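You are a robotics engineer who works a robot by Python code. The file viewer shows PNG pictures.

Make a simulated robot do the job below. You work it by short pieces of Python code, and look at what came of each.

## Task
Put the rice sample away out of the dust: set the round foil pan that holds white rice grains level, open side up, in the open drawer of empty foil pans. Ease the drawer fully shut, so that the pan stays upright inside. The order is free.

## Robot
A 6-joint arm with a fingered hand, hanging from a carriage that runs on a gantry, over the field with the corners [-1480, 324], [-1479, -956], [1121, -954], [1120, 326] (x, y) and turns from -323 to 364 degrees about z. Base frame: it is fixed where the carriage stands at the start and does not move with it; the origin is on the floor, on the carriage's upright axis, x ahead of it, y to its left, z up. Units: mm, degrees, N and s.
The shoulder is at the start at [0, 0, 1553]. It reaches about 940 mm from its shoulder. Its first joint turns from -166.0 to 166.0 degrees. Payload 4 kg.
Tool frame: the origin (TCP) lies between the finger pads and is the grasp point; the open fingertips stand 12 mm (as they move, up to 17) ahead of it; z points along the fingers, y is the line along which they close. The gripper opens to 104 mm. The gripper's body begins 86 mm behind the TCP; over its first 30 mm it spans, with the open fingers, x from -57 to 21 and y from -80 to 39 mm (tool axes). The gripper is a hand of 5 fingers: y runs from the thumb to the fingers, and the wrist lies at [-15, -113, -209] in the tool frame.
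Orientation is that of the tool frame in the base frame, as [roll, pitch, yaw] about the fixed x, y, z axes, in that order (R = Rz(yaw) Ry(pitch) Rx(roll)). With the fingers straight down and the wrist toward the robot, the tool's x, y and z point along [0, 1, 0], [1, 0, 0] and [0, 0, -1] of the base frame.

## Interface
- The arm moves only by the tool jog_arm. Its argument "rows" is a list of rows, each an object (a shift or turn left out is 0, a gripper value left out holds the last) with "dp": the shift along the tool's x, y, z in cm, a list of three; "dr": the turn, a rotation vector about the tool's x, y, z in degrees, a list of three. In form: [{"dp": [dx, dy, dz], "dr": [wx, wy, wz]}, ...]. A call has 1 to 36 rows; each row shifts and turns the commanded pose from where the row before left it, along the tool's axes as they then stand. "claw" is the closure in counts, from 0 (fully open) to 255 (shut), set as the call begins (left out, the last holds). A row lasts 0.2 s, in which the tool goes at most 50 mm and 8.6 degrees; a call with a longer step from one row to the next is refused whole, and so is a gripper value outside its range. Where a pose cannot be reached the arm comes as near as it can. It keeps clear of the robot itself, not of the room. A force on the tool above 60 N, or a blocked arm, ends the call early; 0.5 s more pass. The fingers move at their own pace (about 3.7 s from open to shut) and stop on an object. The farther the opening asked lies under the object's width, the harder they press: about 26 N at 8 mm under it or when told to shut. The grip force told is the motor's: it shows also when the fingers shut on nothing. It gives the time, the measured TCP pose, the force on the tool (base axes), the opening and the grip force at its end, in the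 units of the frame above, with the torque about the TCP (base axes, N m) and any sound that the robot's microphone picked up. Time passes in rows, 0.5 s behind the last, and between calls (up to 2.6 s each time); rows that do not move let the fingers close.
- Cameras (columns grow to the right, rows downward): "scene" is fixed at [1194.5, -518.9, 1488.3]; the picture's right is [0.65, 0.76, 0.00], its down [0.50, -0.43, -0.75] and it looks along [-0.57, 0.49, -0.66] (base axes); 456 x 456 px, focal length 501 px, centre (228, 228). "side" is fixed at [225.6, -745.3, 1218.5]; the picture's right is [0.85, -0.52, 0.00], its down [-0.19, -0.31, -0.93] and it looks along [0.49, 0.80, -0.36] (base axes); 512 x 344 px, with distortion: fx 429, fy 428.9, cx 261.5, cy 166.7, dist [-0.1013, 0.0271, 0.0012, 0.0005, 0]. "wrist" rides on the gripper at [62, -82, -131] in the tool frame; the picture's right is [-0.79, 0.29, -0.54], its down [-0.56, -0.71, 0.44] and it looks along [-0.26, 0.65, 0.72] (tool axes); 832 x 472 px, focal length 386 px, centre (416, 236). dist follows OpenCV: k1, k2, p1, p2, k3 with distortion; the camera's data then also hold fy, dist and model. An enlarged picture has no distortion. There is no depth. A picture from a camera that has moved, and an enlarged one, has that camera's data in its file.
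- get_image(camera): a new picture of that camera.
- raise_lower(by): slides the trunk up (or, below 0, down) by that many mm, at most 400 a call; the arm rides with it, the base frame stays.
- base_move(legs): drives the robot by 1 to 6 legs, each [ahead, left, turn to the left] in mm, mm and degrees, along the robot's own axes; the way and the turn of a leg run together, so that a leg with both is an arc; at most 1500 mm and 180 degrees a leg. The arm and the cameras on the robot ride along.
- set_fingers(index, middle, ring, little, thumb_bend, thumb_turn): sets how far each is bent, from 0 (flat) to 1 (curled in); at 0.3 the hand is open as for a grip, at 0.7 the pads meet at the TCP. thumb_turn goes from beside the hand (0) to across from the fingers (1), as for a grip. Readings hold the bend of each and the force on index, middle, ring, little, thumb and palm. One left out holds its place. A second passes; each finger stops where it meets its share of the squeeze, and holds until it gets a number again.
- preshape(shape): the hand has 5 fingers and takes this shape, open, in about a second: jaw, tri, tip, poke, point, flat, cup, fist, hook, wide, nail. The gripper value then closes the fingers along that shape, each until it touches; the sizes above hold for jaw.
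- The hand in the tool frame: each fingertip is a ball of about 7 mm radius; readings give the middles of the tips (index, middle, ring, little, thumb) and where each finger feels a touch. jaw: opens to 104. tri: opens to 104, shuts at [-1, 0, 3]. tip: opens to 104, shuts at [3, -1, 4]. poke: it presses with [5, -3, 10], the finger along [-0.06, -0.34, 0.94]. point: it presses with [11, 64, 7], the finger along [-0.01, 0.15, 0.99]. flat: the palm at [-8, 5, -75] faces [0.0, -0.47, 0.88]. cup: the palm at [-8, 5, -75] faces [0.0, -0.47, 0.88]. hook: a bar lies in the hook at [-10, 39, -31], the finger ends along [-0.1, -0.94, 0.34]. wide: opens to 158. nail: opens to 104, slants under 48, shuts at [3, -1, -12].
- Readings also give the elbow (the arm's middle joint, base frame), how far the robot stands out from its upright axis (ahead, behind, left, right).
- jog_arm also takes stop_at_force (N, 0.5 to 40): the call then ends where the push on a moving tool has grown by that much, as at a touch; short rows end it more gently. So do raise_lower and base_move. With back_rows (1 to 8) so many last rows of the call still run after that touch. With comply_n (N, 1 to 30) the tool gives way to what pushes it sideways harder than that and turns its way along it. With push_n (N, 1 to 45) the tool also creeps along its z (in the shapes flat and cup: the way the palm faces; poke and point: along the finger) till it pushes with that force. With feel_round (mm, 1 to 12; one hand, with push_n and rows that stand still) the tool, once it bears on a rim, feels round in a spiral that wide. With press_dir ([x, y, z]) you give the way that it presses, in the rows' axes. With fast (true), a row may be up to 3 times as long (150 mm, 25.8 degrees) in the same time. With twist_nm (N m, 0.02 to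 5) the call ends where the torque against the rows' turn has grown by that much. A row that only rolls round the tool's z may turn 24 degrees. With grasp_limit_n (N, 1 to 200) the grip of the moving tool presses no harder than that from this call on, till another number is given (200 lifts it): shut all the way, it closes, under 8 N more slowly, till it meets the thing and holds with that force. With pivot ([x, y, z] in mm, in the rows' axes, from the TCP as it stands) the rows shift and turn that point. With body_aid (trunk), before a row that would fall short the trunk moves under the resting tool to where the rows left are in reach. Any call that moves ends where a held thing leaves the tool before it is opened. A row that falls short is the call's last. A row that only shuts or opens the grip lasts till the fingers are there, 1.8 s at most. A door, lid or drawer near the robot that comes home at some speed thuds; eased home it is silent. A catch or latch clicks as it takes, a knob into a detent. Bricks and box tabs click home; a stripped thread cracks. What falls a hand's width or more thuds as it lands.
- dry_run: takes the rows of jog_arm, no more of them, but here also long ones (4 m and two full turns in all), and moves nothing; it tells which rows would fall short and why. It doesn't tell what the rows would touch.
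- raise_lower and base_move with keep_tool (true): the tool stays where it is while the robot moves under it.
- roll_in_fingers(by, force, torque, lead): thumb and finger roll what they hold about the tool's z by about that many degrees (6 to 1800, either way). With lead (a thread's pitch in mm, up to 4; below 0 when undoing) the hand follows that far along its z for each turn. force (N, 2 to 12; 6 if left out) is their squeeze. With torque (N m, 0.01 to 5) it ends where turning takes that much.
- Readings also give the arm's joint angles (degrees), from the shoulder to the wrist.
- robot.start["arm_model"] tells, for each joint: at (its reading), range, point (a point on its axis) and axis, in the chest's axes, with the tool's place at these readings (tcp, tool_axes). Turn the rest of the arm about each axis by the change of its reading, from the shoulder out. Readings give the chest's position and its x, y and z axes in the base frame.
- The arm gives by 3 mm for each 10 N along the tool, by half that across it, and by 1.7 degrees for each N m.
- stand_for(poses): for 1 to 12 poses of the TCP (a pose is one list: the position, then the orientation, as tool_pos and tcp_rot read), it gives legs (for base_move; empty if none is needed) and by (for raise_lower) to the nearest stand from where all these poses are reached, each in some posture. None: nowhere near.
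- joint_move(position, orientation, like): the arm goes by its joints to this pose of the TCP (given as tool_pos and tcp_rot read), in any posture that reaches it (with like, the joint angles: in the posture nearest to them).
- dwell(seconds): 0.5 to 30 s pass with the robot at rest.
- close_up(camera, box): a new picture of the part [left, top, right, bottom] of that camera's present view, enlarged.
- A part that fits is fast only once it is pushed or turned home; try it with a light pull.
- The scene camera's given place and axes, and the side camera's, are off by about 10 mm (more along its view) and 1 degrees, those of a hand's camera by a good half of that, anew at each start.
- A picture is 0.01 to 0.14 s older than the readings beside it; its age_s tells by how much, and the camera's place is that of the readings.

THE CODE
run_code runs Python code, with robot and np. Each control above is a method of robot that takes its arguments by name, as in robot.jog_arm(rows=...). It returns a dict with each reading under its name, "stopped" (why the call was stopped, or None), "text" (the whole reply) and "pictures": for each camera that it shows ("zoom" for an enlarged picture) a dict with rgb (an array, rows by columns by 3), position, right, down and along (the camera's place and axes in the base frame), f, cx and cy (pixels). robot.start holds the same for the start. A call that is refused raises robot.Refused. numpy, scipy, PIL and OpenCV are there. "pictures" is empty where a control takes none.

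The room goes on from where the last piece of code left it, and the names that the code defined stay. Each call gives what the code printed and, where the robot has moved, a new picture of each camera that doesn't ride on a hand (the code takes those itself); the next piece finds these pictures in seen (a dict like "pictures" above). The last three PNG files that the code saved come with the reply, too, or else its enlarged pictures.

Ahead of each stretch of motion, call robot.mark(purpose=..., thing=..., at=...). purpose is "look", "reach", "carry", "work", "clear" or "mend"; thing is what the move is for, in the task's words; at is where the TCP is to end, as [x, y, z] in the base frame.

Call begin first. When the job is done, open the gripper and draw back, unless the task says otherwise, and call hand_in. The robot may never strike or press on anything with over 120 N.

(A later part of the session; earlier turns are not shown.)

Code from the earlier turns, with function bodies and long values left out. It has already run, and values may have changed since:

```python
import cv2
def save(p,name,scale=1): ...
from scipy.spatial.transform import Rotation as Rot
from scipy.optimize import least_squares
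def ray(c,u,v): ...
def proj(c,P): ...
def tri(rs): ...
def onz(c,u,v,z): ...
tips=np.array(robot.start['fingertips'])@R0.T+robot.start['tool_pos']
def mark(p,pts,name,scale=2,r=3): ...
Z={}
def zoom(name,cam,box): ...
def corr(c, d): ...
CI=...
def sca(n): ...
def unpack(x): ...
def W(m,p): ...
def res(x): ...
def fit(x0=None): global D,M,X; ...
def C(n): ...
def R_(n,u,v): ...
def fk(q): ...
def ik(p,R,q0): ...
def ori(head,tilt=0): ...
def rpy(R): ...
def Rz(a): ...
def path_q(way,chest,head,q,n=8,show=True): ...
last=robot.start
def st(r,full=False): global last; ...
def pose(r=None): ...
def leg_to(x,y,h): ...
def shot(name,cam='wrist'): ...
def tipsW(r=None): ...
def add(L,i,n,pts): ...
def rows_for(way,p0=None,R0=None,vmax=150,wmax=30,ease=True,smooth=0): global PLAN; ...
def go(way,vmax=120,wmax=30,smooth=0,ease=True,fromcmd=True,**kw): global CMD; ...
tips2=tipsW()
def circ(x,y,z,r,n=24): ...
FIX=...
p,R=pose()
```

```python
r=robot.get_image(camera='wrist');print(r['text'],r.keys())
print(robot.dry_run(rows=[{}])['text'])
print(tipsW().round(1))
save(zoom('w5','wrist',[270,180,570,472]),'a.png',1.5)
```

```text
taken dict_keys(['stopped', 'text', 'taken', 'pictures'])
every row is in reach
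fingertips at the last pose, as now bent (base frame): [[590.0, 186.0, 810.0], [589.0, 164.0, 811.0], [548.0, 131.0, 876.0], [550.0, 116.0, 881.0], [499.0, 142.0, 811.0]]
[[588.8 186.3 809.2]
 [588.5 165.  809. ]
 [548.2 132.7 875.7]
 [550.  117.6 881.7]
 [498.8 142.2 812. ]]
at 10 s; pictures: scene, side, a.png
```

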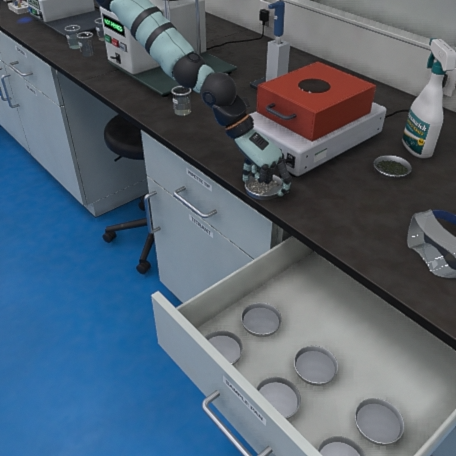

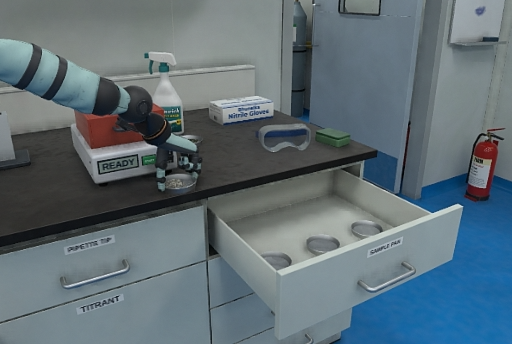

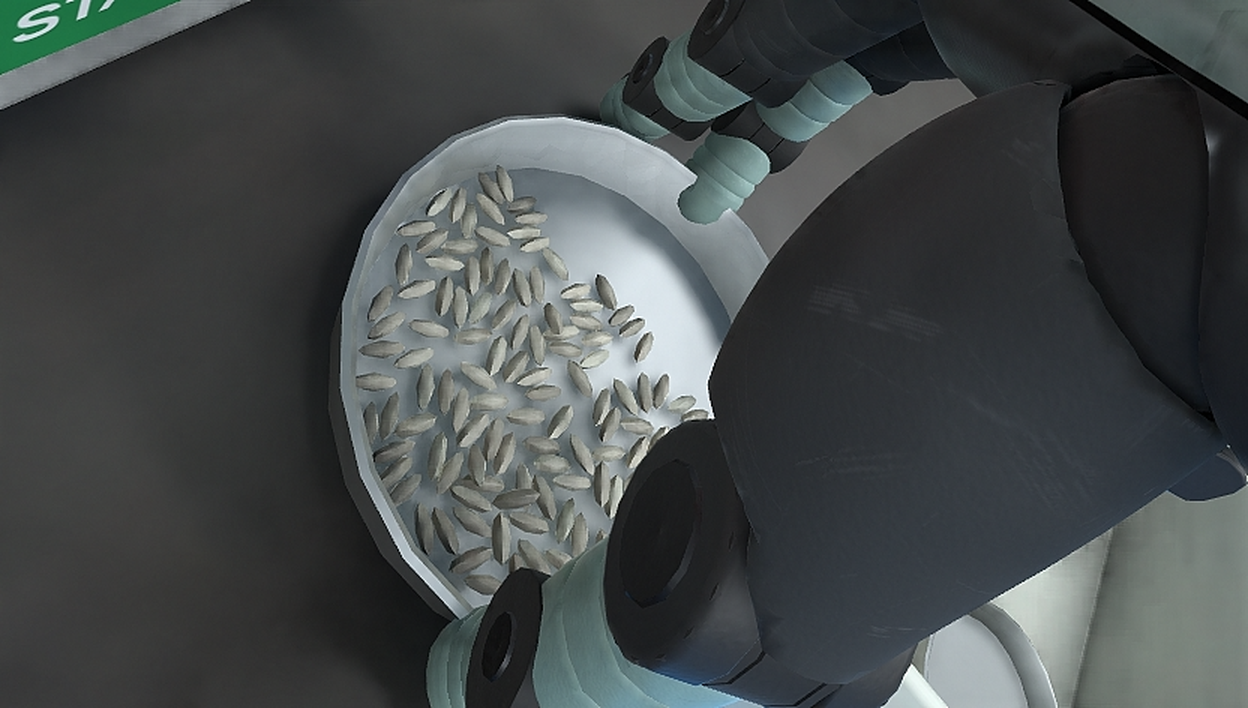

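```python
r=st(robot.set_fingers(index=0.38,middle=0.39),True)
save(zoom('w6','wrist',[270,180,570,472]),'a.png',1.5)
save(zoom('sd6','side',[135,145,221,203]),'b.png',2)
```

```text
time_s: 10.8
tool_pos: [544.0, 159.6, 813.8]
tcp_rot: [-179.9, 0.1, 110.1]
ft_force: [-0.2, 0.8, 0.9]
mean force: [-0.17, -0.14, 0.21]
moment: [0.01, -0.01, -0.03]
finger_gap: 86.7
gripper_force: 0.4
shape: fingers
bend: [0.34, 0.39, 1.0, 1.0, 0.37, 0.98]
finger forces: [0.0, 0.2, 0.1, 0.0, 0.1, 0.0]
fingertips: [[9.7, 51.2, 4.6], [-10.0, 47.1, 4.1], [-26.8, -5.3, -62.2], [-41.6, -9.1, -67.6], [-0.8, -48.5, 2.2]]
joint angles: [10.2, 2.5, 0.0, 65.6, -7.1, -31.4, -4.5]
elbow: [163.4, 47.7, 1179.4]
trunk travel left (down, up): [-504.0, 94.0]
robot x, y, heading: [108.7, 37.6, 20.1]
stands out: [523.0, 94.0, 94.0, 98.0]
chest position: [109.7, 37.2, 1552.7]
chest axes: [[0.9389, 0.3443, 0.0], [-0.3443, 0.9389, 0.0], [0.0, 0.0, 1.0]]
at 11 s; pictures: scene, side, a.png, b.png
```

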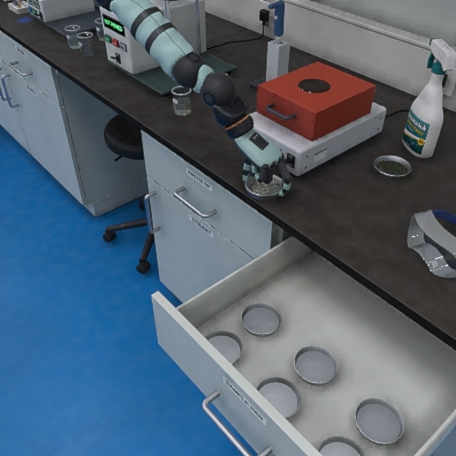

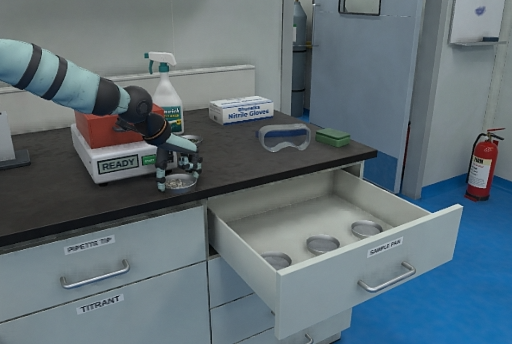

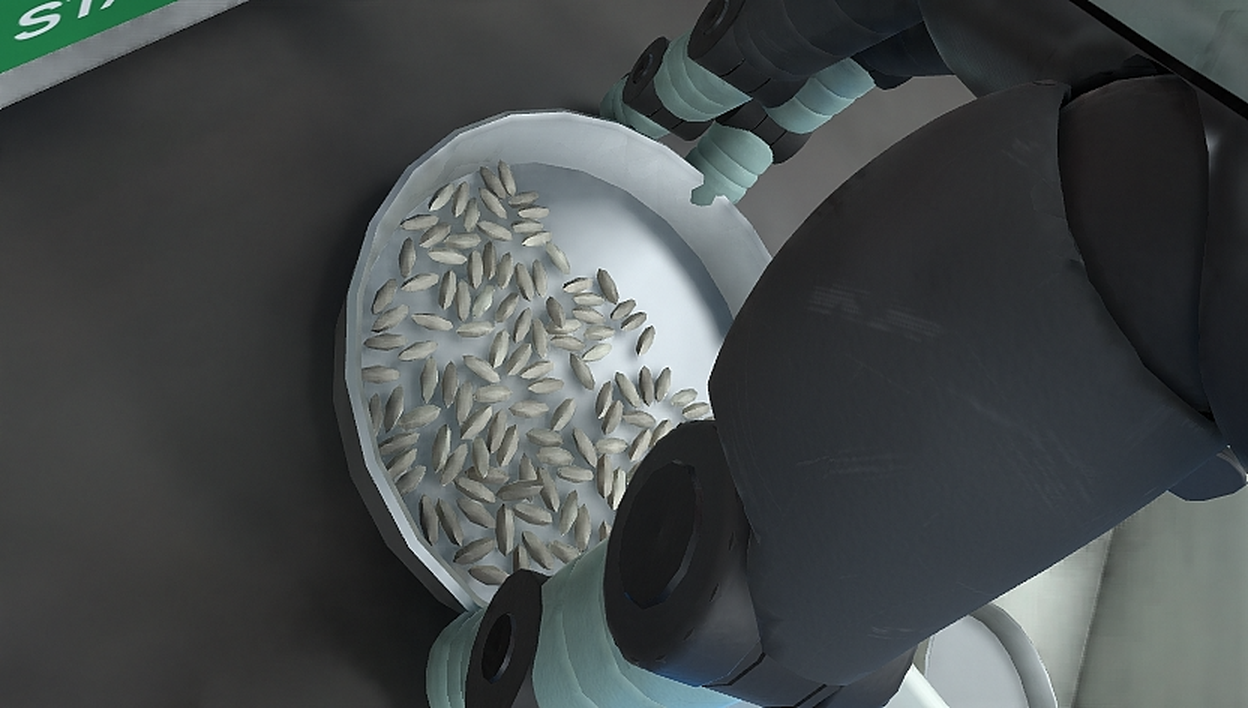

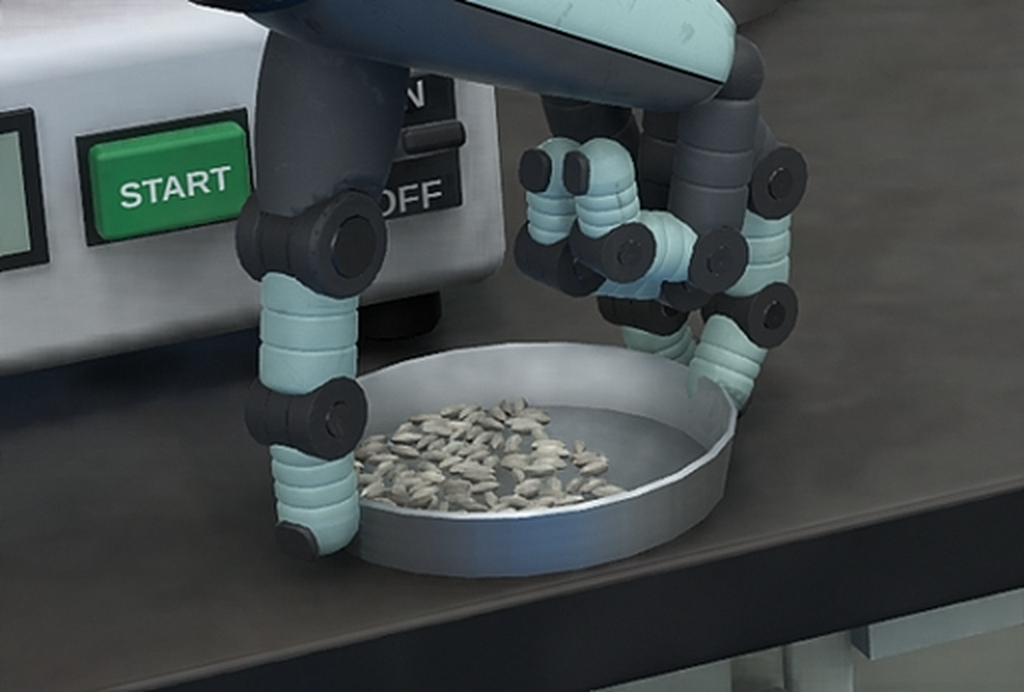

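```python
r=st(robot.set_fingers(index=0.40,middle=0.415),True)
save(zoom('w7','wrist',[270,180,570,472]),'a.png',1.5)
save(zoom('sd7','side',[135,145,221,203]),'b.png',2)
```

```text
time_s: 11.7
tool_pos: [544.0, 159.6, 813.9]
tcp_rot: [-179.9, 0.1, 110.1]
ft_force: [-0.3, -0.3, -0.4]
mean force: [0.27, 0.23, 0.08]
moment: [0.02, 0.04, 0.02]
finger_gap: 87.4
gripper_force: 0.6
shape: fingers
bend: [0.34, 0.41, 1.0, 1.0, 0.37, 0.98]
finger forces: [0.1, 1.1, 0.1, 0.0, 1.0, 0.0]
fingertips: [[9.7, 51.2, 4.6], [-10.3, 44.9, 4.1], [-26.8, -5.3, -62.2], [-41.6, -9.1, -67.6], [0.0, -50.3, 3.2]]
touch: [-, [-10.2, 38.9, 3.3], -, -, [-0.2, -42.7, 1.4]]
joint angles: [10.2, 2.5, 0.0, 65.6, -7.1, -31.4, -4.5]
elbow: [163.4, 47.7, 1179.4]
trunk travel left (down, up): [-504.0, 94.0]
robot x, y, heading: [108.7, 37.6, 20.1]
stands out: [522.0, 94.0, 94.0, 98.0]
chest position: [109.7, 37.2, 1552.7]
chest axes: [[0.9389, 0.3443, 0.0], [-0.3443, 0.9389, 0.0], [0.0, 0.0, 1.0]]
at 12 s; pictures: scene, side, a.png, b.png
```

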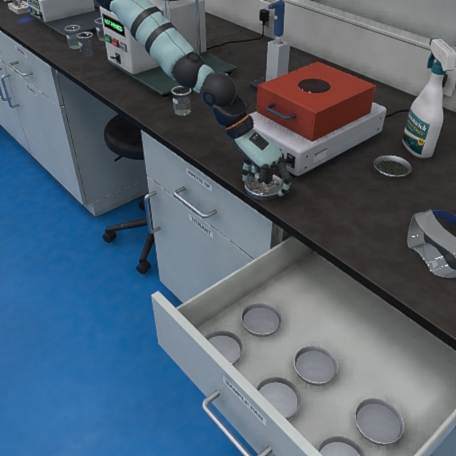

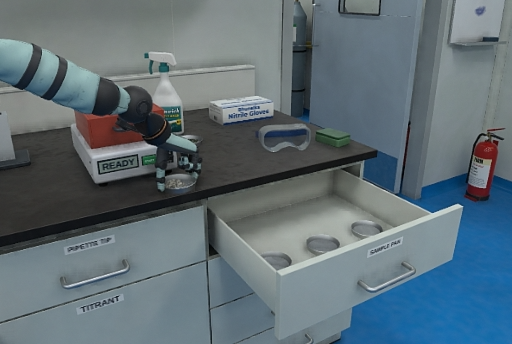

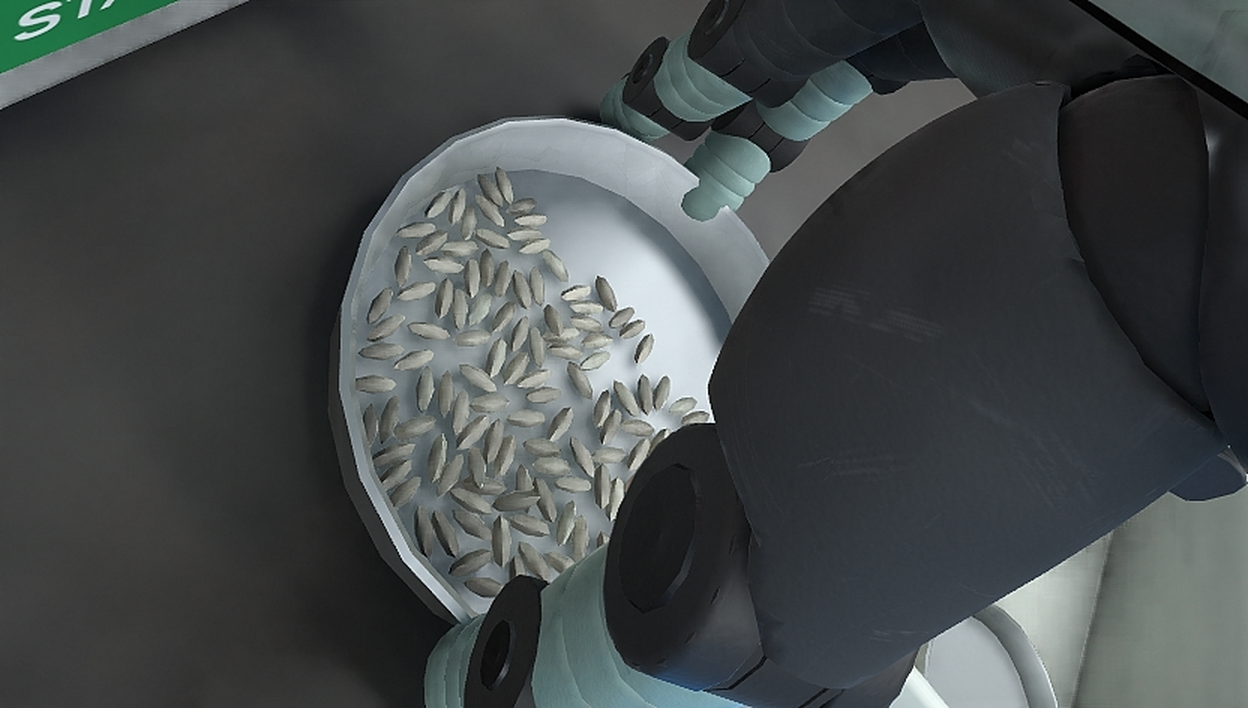

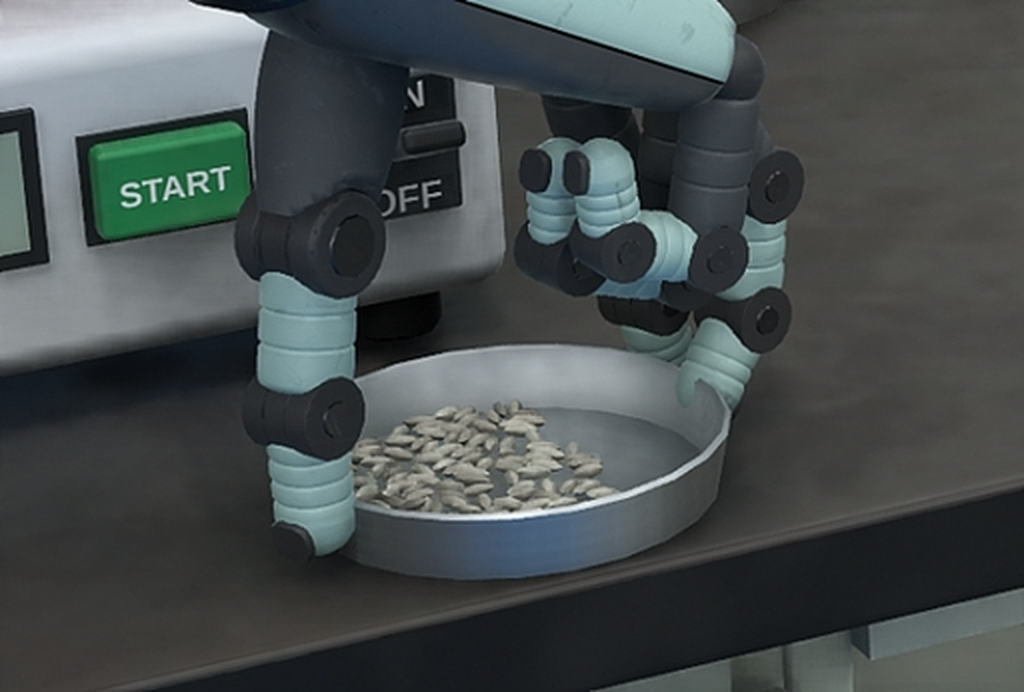

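```python
r=st(robot.jog_arm(rows=[{}]*4,claw=255,grasp_limit_n=5),True)
save(zoom('w8','wrist',[270,180,570,472]),'a.png',1.5)
save(zoom('sd8','side',[135,145,221,203]),'b.png',2)
```

```text
time_s: 13.0
tool_pos: [544.0, 159.6, 813.9]
tcp_rot: [-179.9, 0.1, 110.1]
ft_force: [-0.5, -0.6, 0.4]
mean force: [0.14, -0.17, 0.0]
moment: [0.0, 0.0, -0.01]
finger_gap: 85.9
gripper_force: 4.7
shape: tri
bend: [0.34, 0.41, 0.97, 0.99, 0.38, 0.98]
finger forces: [0.0, 3.2, 0.0, 0.0, 3.3, 0.2]
fingertips: [[9.5, 50.6, 5.1], [-10.3, 44.9, 4.1], [-26.0, -7.0, -58.4], [-41.7, -8.4, -65.8], [0.1, -48.7, 3.0]]
touch: [-, [-10.2, 40.4, 2.4], -, -, [-0.3, -43.0, 1.0]]
joint angles: [10.2, 2.5, 0.0, 65.6, -7.1, -31.4, -4.5]
elbow: [163.4, 47.7, 1179.4]
joints allow a turn about the tool's z of: [80.0, -60.0]
trunk travel left (down, up): [-504.0, 94.0]
robot x, y, heading: [108.7, 37.6, 20.1]
stands out: [522.0, 94.0, 94.0, 98.0]
chest position: [109.7, 37.2, 1552.7]
chest axes: [[0.9389, 0.3443, 0.0], [-0.3443, 0.9389, 0.0], [0.0, 0.0, 1.0]]
at 13 s; pictures: scene, side, a.png, b.png
```

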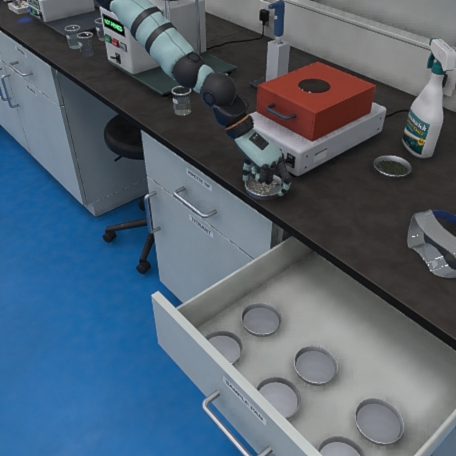

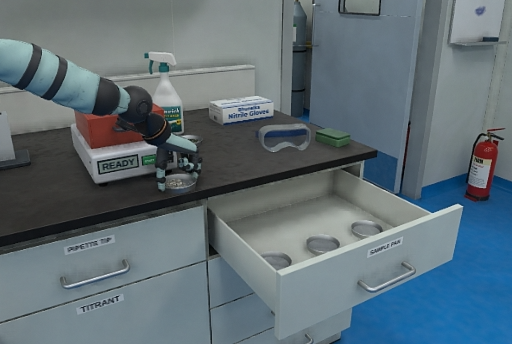

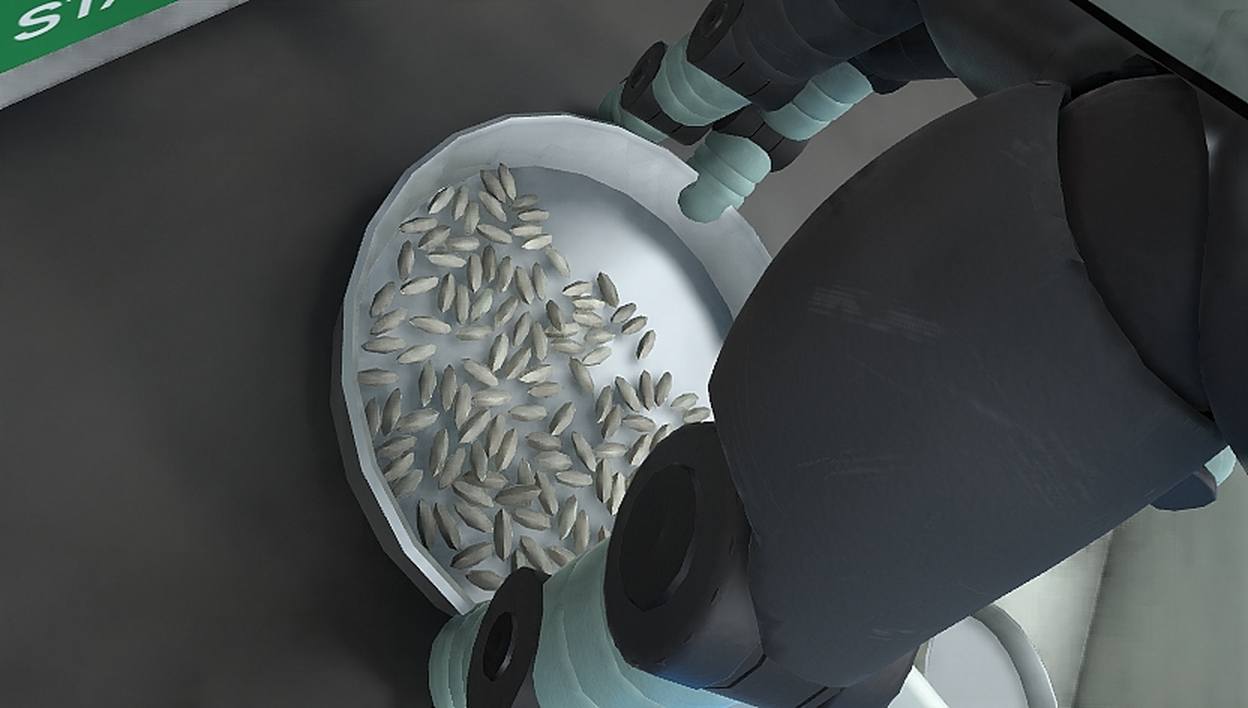

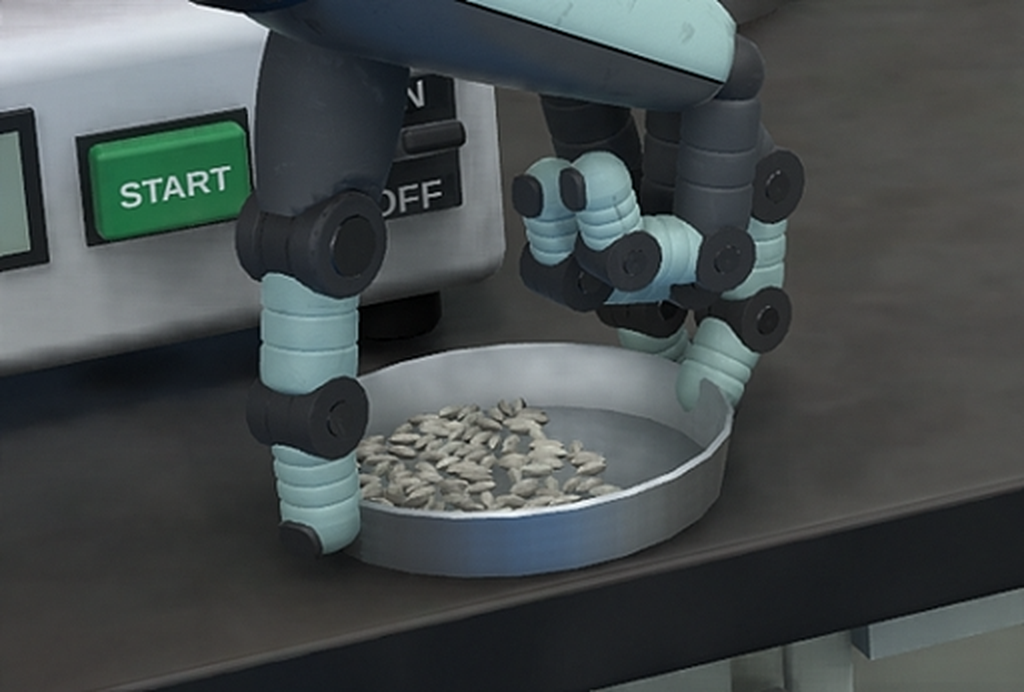

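```python
robot.mark(purpose='carry',thing='round foil pan that holds white rice grains',at=[797,82,621])
GR=pose()
r=go([((543.8,157.4,829),ori(20))],vmax=20)
print(r['text'])
save(zoom('w9','wrist',[270,180,570,472]),'a.png',1.5)
save(zoom('sd9','side',[135,145,221,203]),'b.png',2);save(zoom('sc9','scene',[226,136,302,212]),'c.png',2)
```

```text
{'stopped': None, 'time_s': 14.7, 'tool_pos': [544.7, 159.0, 828.6], 'tcp_rot': [-179.9, 0.1, 110.1], 'ft_force': [-0.4, -0.2, -1.3], 'finger_gap': 87.2, 'gripper_force': 4.8, 'finger forces': [0.0, 3.5, 0.0, 0.0, 3.3, 0.0], 'joint angles': [10.4, 1.3, 0.0, 69.8, -7.5, -34.4, -4.1]}
['touch: [-, [-9.4, 38.9, 3.2], -, -, [0.0, -43.6, 1.1]]', "joints allow a turn about the tool's z of: [80.0, -60.0]"]
time_s: 14.7
tool_pos: [544.7, 159.0, 828.6]
tcp_rot: [-179.9, 0.1, 110.1]
ft_force: [-0.4, -0.2, -1.3]
moment: [0.05, -0.03, 0.04]
finger_gap: 87.2
gripper_force: 4.8
shape: tri
bend: [0.34, 0.41, 1.0, 1.0, 0.37, 0.98]
finger forces: [0.0, 3.5, 0.0, 0.0, 3.3, 0.0]
fingertips: [[10.8, 51.1, 5.4], [-9.3, 43.6, 4.0], [-26.5, -6.0, -64.0], [-42.8, -7.6, -69.4], [0.5, -48.9, 3.7]]
touch: [-, [-9.4, 38.9, 3.2], -, -, [0.0, -43.6, 1.1]]
joint angles: [10.4, 1.3, 0.0, 69.8, -7.5, -34.4, -4.1]
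elbow: [154.0, 44.9, 1177.1]
joints allow a turn about the tool's z of: [80.0, -60.0]
trunk travel left (down, up): [-504.0, 94.0]
robot x, y, heading: [108.7, 37.6, 20.1]
stands out: [521.0, 94.0, 94.0, 99.0]
chest position: [109.8, 37.2, 1552.7]
chest axes: [[0.9389, 0.3443, 0.0], [-0.3443, 0.9389, 0.0], [0.0, 0.0, 1.0]]
at 15 s; pictures: scene, side, a.png, b.png, c.png
```

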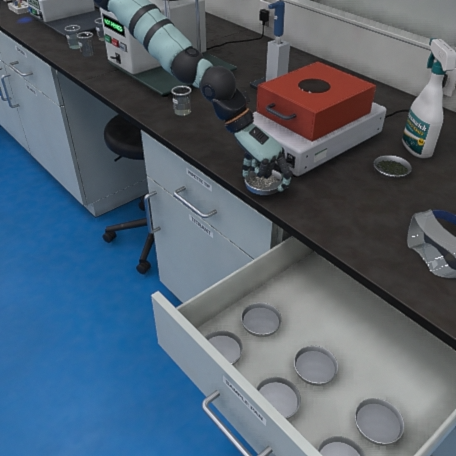

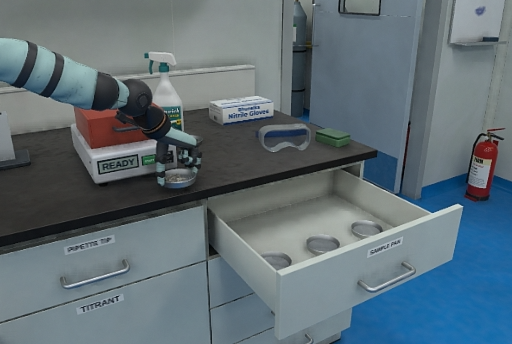

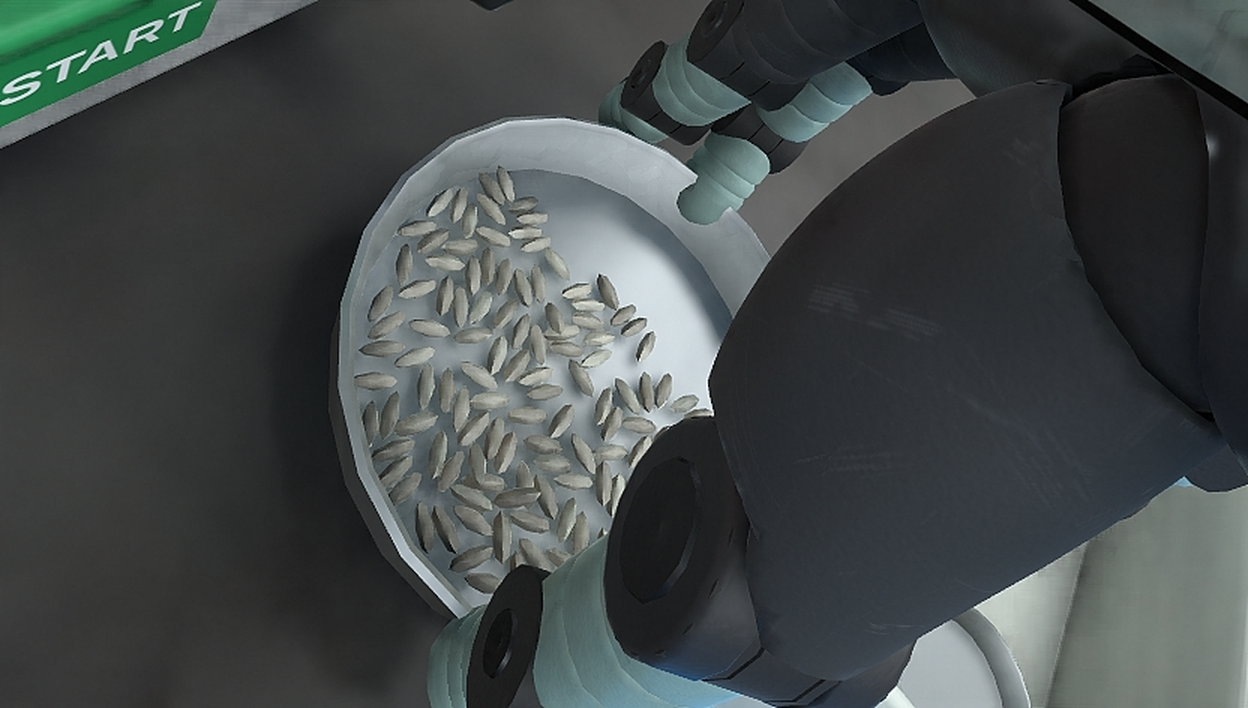

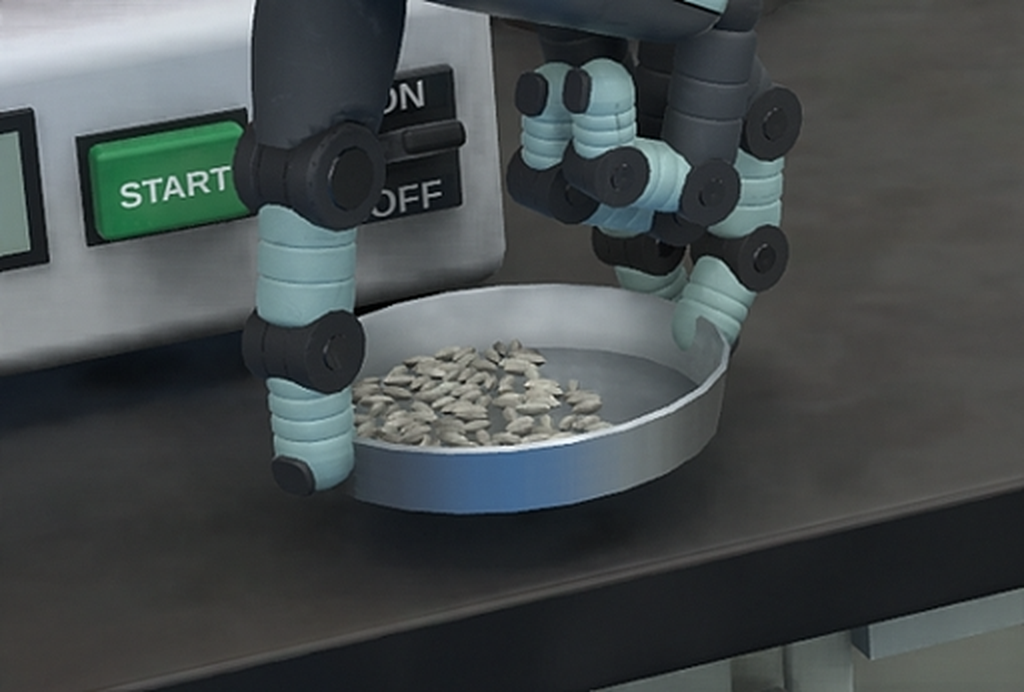

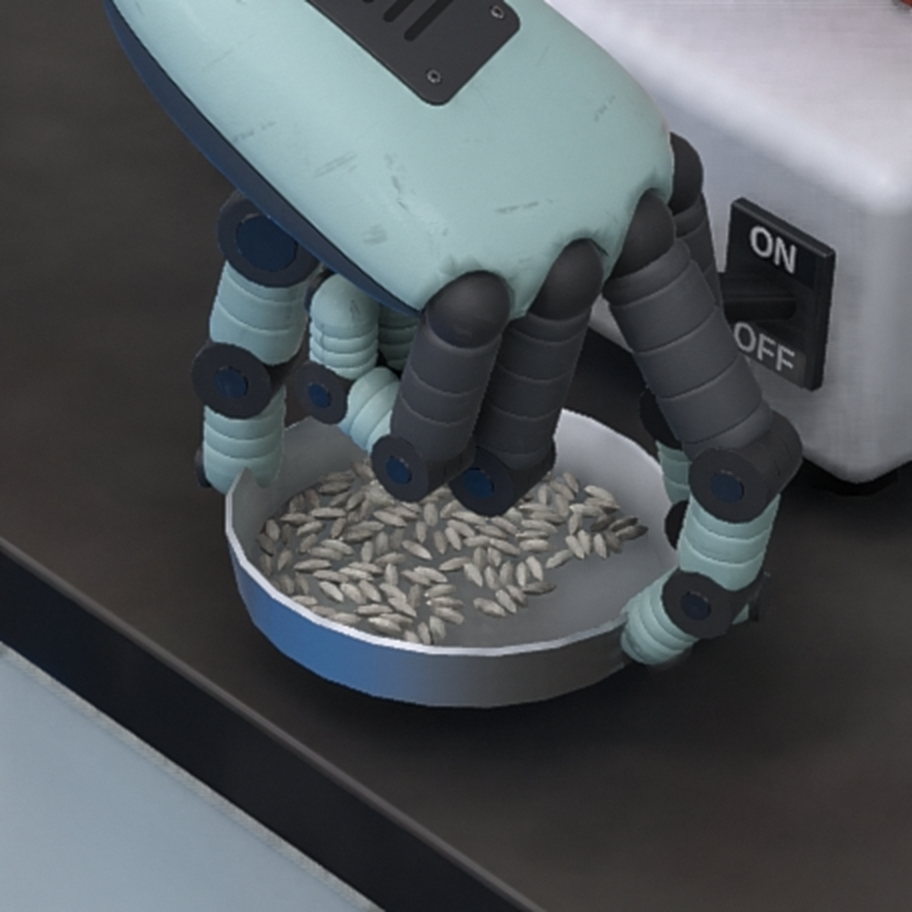

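```python
def fitrim(obs,x0,R=45.0):
    def f(x):
        n=Rot.from_euler('xy',x[3:5],degrees=True).apply([0,0,1]);r=[]
        for nm,pts in obs.items():
            for u,v in pts:
                o,d=R_(nm,u,v);q=o+d*((x[:3]-o)@n)/(d@n);e=q-x[:3];rho=np.linalg.norm(e);e/=rho
                m=np.cross(d,np.cross(n,e));m/=np.linalg.norm(m);r.append((rho-R)*abs(m@e))
        return r
    s=least_squares(f,np.r_[x0,0,0]);return s.x.round(1),round(float(np.sqrt(np.mean(s.fun**2))),2)
ob={'sd9':[(540,284),(430,293),(490,455),(600,442),(680,407),(722,370),(380,451),(620,289)],'sc9':[(225,520),(240,565),(290,608),(370,642),(470,656),(570,645),(600,421),(640,446)],'w9':[(340,301),(365,228),(402,175),(452,138),(510,117),(568,118),(338,385),(352,468),(393,553),(452,617),(760,240),(672,152)]}
print(fitrim(ob,pose()[0]))
for k in ob: print(k,fitrim({k:ob[k]},pose()[0]))
zoom('w10','wrist',[270,180,570,472])
def shift(a,b,box=(250,110,430,390)):
    g=[cv2.cvtColor(Z[k]['rgb'],cv2.COLOR_RGB2GRAY) for k in(a,b)]
    g=[cv2.createCLAHE(2,(8,8)).apply(x) for x in g]
    m=np.zeros_like(g[0]);m[box[1]:box[3],box[0]:box[2]]=1
    p=cv2.goodFeaturesToTrack(g[0],80,.05,6,mask=m);q,s,_=cv2.calcOpticalFlowPyrLK(g[0],g[1],p,None,winSize=(31,31),maxLevel=3)
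    d=(q-p)[s[:,0]==1,0];return np.median(d,0).round(2),np.percentile(np.linalg.norm(d,axis=1),90).round(2)
print(shift('w8','w9'),shift('w9','w10'))
save(Z['w10'],'a.png')
```

```text
(array([ 5.441e+02,  1.562e+02,  8.293e+02, -7.000e-01, -8.000e-01]), 0.38)
sd9 (array([ 5.443e+02,  1.606e+02,  8.275e+02,  0.000e+00, -5.000e-01]), 0.23)
sc9 (array([ 5.420e+02,  1.589e+02,  8.268e+02, -9.000e-01, -5.000e-01]), 0.14)
w9 (array([ 5.451e+02,  1.562e+02,  8.276e+02, -6.000e-01, -1.400e+00]), 0.18)
(array([-0.76,  1.76], dtype=float32), np.float32(2.46)) (array([-0.,  0.], dtype=float32), np.float32(0.03))
at 15 s; pictures: a.png
```

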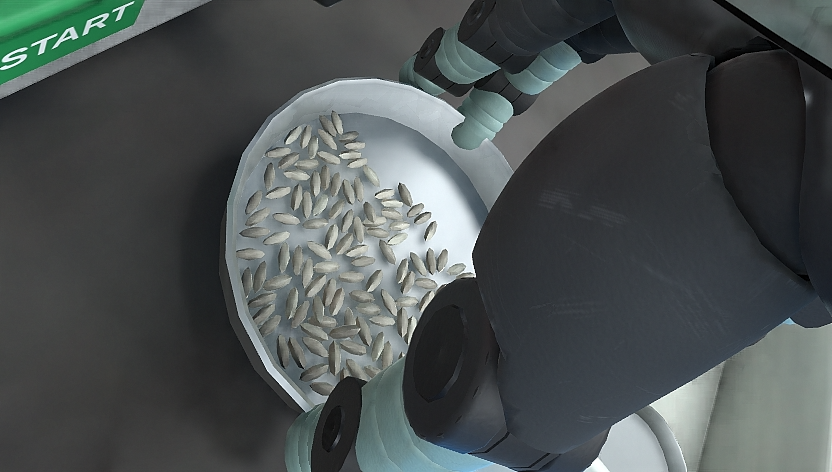

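```python
np.set_printoptions(suppress=True)
p0,Rs=pose(robot.start)
for u,v in [(392,325),(360,285),(325,243),(300,224),(270,205),(230,186),(190,175),(184,160),(165,112),(135,85)]:
    o,d=R_('sd0',u,v);q=o+d*(-172-o[1])/d[1];print((Rs.T@(q-p0)).round(0),end=' ')
print()
r=go([((552,143,843),ori(20)),((598,92,850),ori(20))],vmax=80,smooth=8)
zoom('w11','wrist',[270,180,570,472]);s=shift('w10','w11');print(s)
if not r['stopped'] and s[1]<8:
    p,R=pose();b=np.array(r['robot x, y, heading'])
    rel=Rz(-b[2])@(p-[b[0],b[1],0]);B=np.array([797,15,0])-Rz(90)@rel
    lg=leg_to(B[0],B[1],90);print(rel,B,lg)
    r=st(robot.base_move(legs=[lg]),True);CMD=None
    zoom('w12','wrist',[270,180,570,472]);print(shift('w10','w12'))
save(shot('w12f'),'a.png',1.5)
```

```text
[ -7.  72. -38.] [ -7.  55. -64.] [ -7.  38. -89.] [  -7.   26. -101.] [  -7.   11. -112.] [  -7.   -8. -124.] [  -7.  -27. -131.] [  -7.  -29. -139.] [  -7.  -35. -163.] [  -7.  -47. -176.] 
{'stopped': None, 'time_s': 16.6, 'tool_pos': [598.9, 92.3, 849.7], 'tcp_rot': [-179.9, 0.1, 110.1], 'ft_force': [-0.2, -0.6, -0.3], 'finger_gap': 87.2, 'gripper_force': 5.0, 'finger forces': [0.0, 3.3, 0.0, 0.0, 3.4, 0.0], 'joint angles': [23.5, 8.2, 0.0, 65.3, -17.6, -37.5, -8.2]}
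['touch: [-, [-10.2, 38.4, 3.3], -, -, [0.3, -42.7, 1.4]]', "joints allow a turn about the tool's z of: [90.0, -50.0]"]
(array([-0.11,  0.29], dtype=float32), np.float32(0.44))
[ 479.14218767 -117.0935267   849.7       ] [ 679.9064733  -464.14218767 -849.7       ] [-89.47870830289695, -804.5964443220336, 69.9]
time_s: 21.0
tool_pos: [800.1, 2.8, 851.0]
tcp_rot: [179.5, -0.2, 178.0]
ft_force: [-0.1, 0.1, -0.7]
moment: [0.02, 0.0, 0.0]
finger_gap: 88.3
gripper_force: 5.2
shape: tri
bend: [0.34, 0.41, 1.0, 1.0, 0.36, 0.98]
finger forces: [0.0, 3.3, 0.0, 0.0, 3.4, 0.0]
fingertips: [[10.8, 51.1, 5.4], [-9.3, 43.6, 4.0], [-26.5, -6.0, -64.0], [-42.8, -7.6, -69.4], [0.5, -48.9, 3.7]]
touch: [-, [-10.6, 38.9, 4.1], -, -, [-0.1, -42.8, 2.0]]
joint angles: [23.7, 8.1, 0.0, 65.4, -18.1, -37.2, -7.8]
elbow: [705.5, -391.7, 1183.7]
trunk travel left (down, up): [-504.0, 94.0]
robot x, y, heading: [665.5, -471.9, 88.0]
stands out: [550.0, 94.0, 94.0, 180.0]
chest position: [666.1, -470.9, 1552.4]
chest axes: [[0.034, 0.9994, 0.0], [-0.9994, 0.034, 0.0], [0.0, 0.0, 1.0]]
cut short: leg 1
(array([-4.47, -0.09], dtype=float32), np.float32(156.24))
at 21 s; pictures: scene, side, a.png
```

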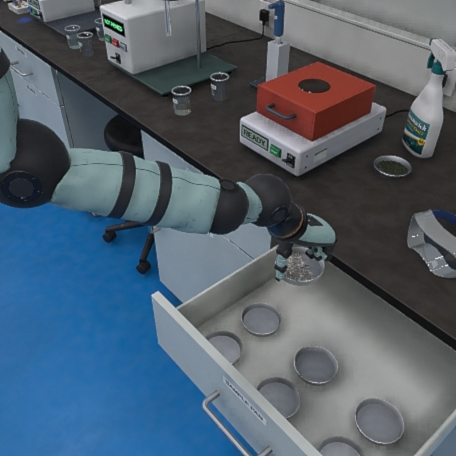

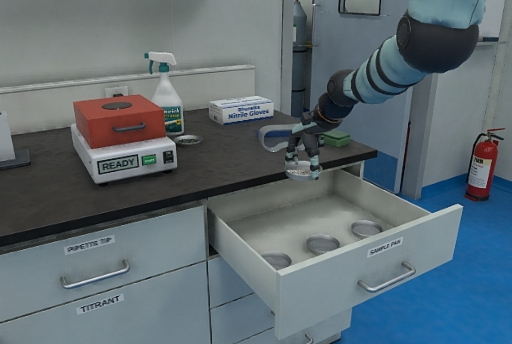

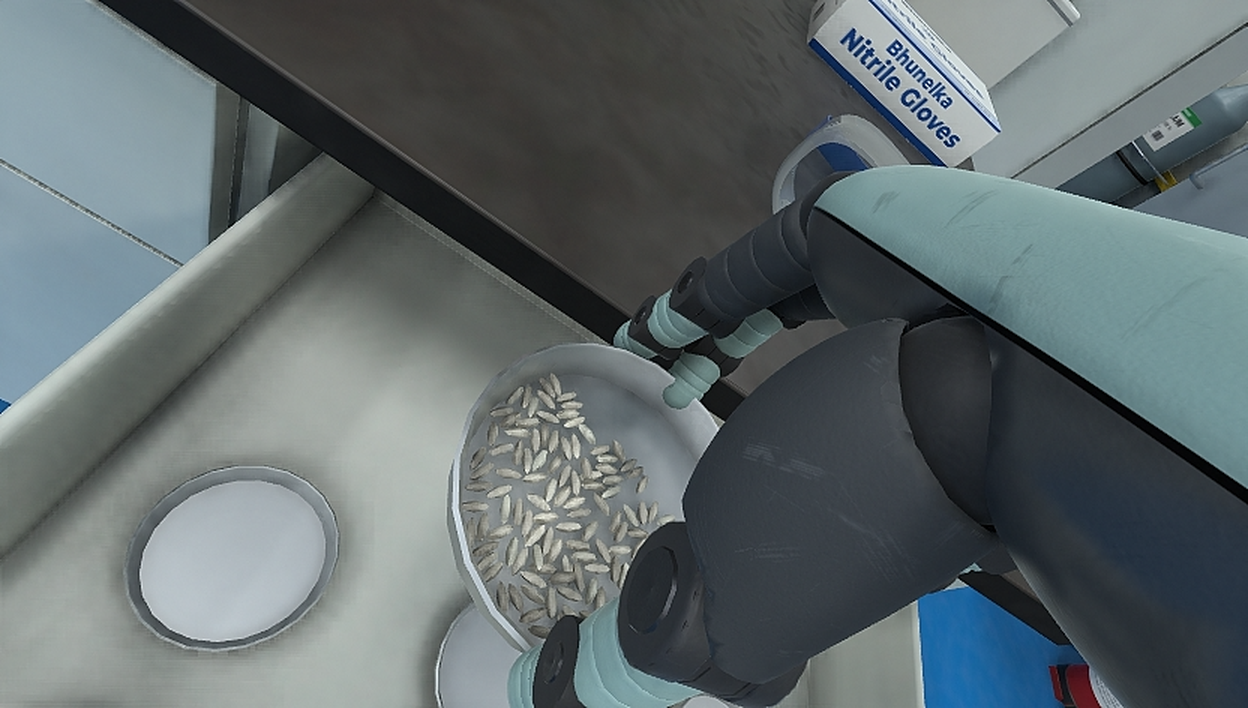

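```python
Z['w12f']['scale']=1.5
p,R=pose()
pts=np.r_[circ(M.d0x,M.d0y,M.dz,M.dr),circ(M.d1x,M.d1y,M.dz,M.dr),circ(797,80,607.5,42,48),[[x,M.yC,z] for x in range(560,900,20) for z in (M.zC,M.zCb)]]
mark(C('w12f'),pts,'a.png',1.5,2)
save(Z['w12'],'b.png',1.5)
save(zoom('sd12','side',[260,135,346,193]),'c.png',2)
```

```text
at 21 s; pictures: a.png, b.png, c.png
```

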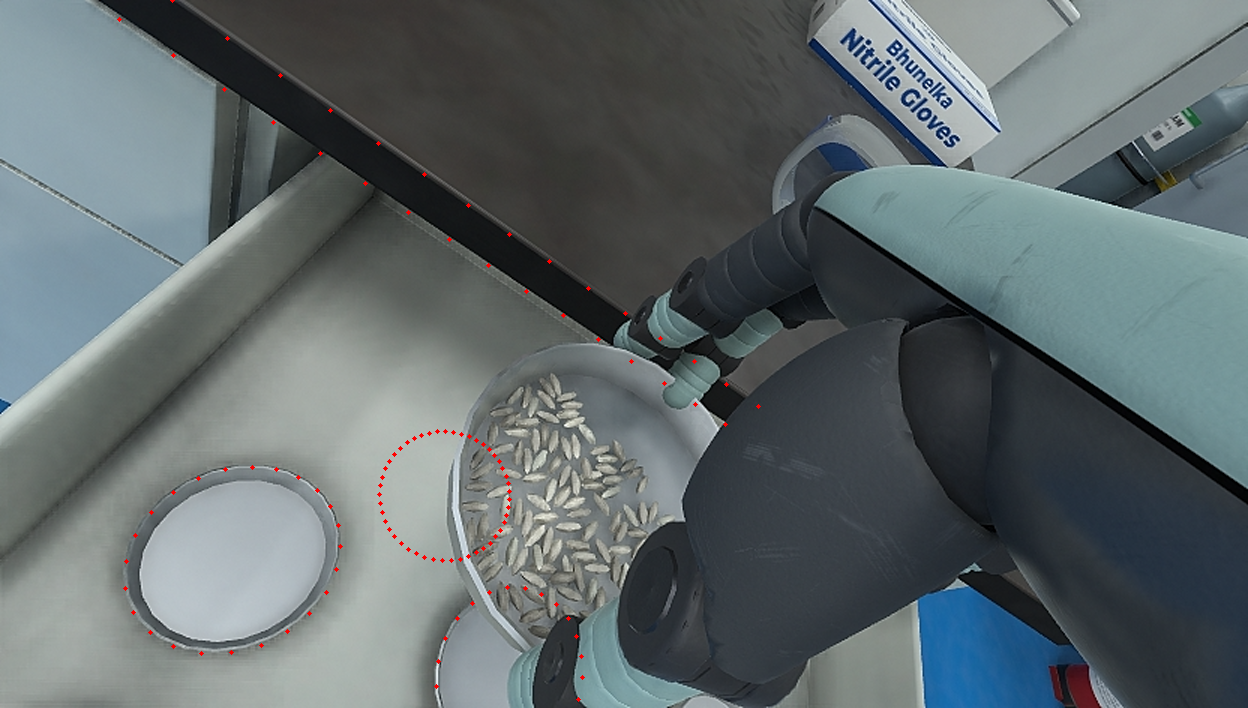

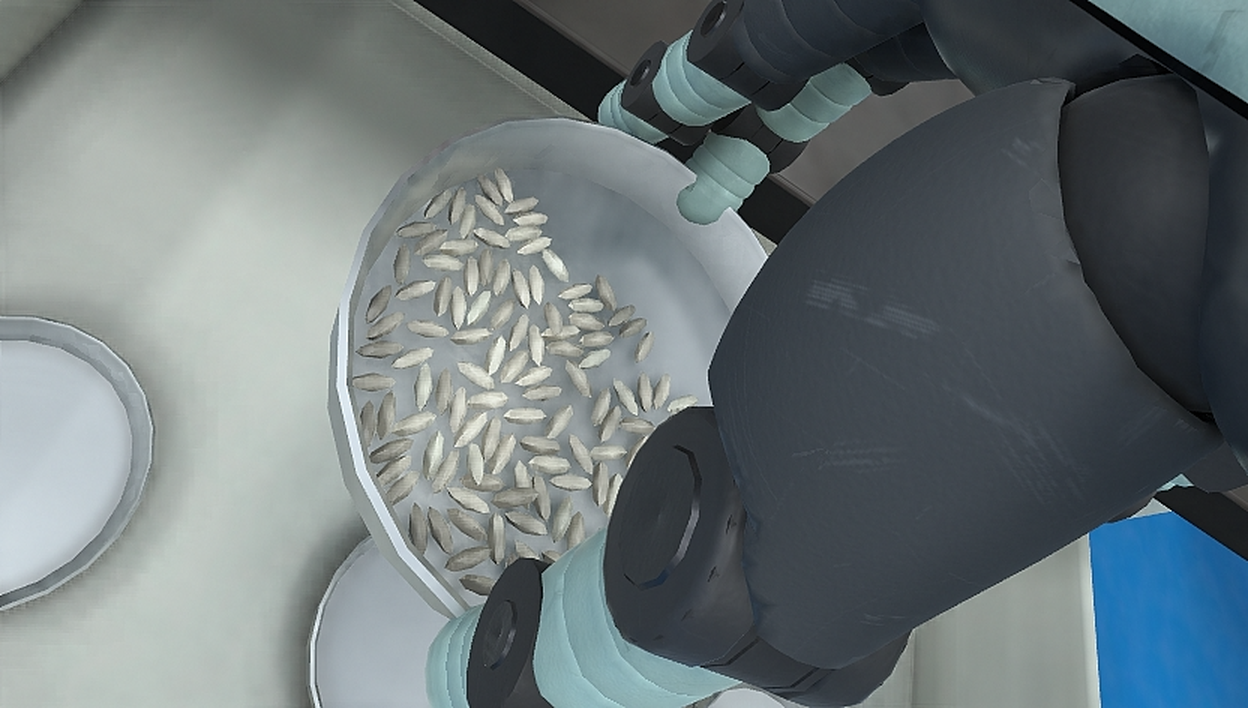

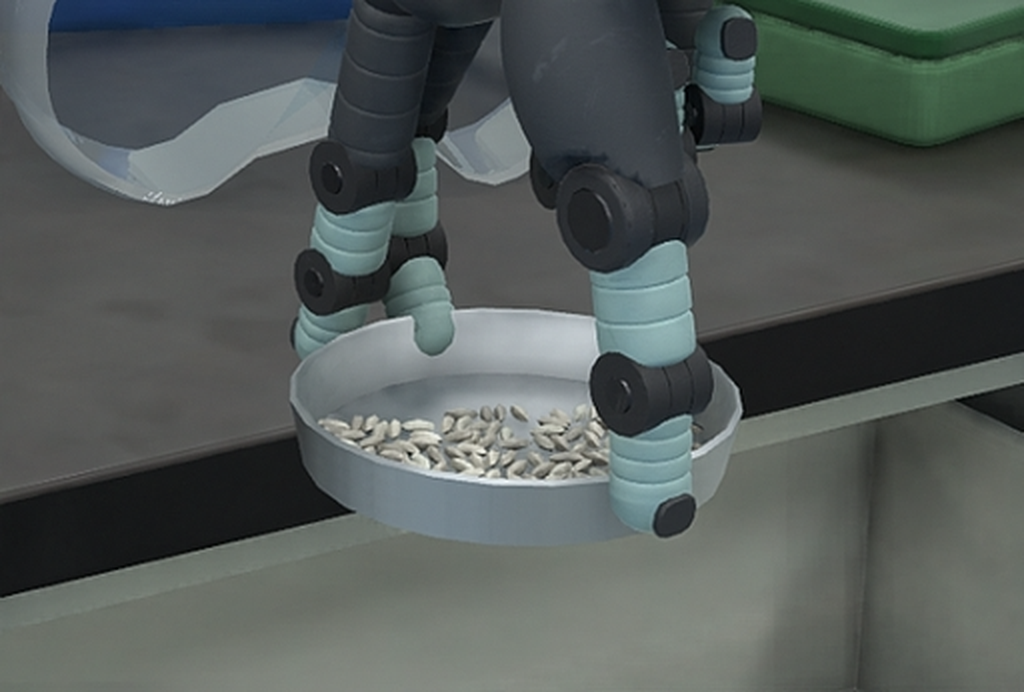

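```python
ch=np.array(last['chest position'])-[0,0,190]
q=path_q([((800,3,661),88,0),((797,55,650),90,0),((797,80,630),90,0),((797,80,617),90,0)],ch,88,np.array(last['joint angles']))
r=st(robot.raise_lower(by=-190),True);CMD=None
shot('w13')['scale']=1.5
mark(C('w13'),pts,'a.png',1.5,2)
save(zoom('sc13','scene',[230,250,380,400]),'b.png',2)
```

```text
(797, 55, 650) 90 0 [ 20.  19.  49. -15. -31. -10.] err 0.0 elbow [ 725. -327. 1018.] j5 [ 805. -131.  888.]
   (797, 80, 630) 90 0 [ 19.  29.  26. -13. -20. -12.] err 0.0 elbow [ 743. -268. 1053.] j5 [806. -98. 883.]
   (797, 80, 617) 90 0 [ 18.  35.  12. -12. -11. -14.] err 4.3 elbow [ 751. -240. 1076.] j5 [805. -95. 881.]
time_s: 23.9
tool_pos: [798.2, 2.0, 661.7]
tcp_rot: [179.6, -0.4, 178.0]
ft_force: [0.4, -0.3, -0.1]
moment: [-0.01, 0.01, 0.01]
finger_gap: 86.0
gripper_force: 5.6
shape: tri
bend: [0.34, 0.41, 1.0, 1.0, 0.38, 0.99]
finger forces: [0.1, 3.2, 0.0, 0.0, 3.2, 0.0]
fingertips: [[10.8, 51.1, 5.4], [-9.3, 43.6, 4.0], [-26.5, -6.0, -64.0], [-42.8, -7.6, -69.4], [-0.3, -49.5, 2.9]]
touch: [-, [-10.1, 39.9, 3.1], -, -, [-1.1, -43.0, 0.7]]
joint angles: [23.7, 8.0, 0.0, 65.5, -18.2, -37.3, -7.8]
elbow: [706.6, -389.2, 996.3]
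trunk travel left (down, up): [-314.0, 284.0]
robot x, y, heading: [665.8, -472.0, 88.1]
stands out: [550.0, 94.0, 94.0, 180.0]
chest position: [666.7, -471.5, 1363.1]
chest axes: [[0.0339, 0.9994, 0.0], [-0.9994, 0.0339, 0.0], [0.0, 0.0, 1.0]]
at 24 s; pictures: scene, side, a.png, b.png
```

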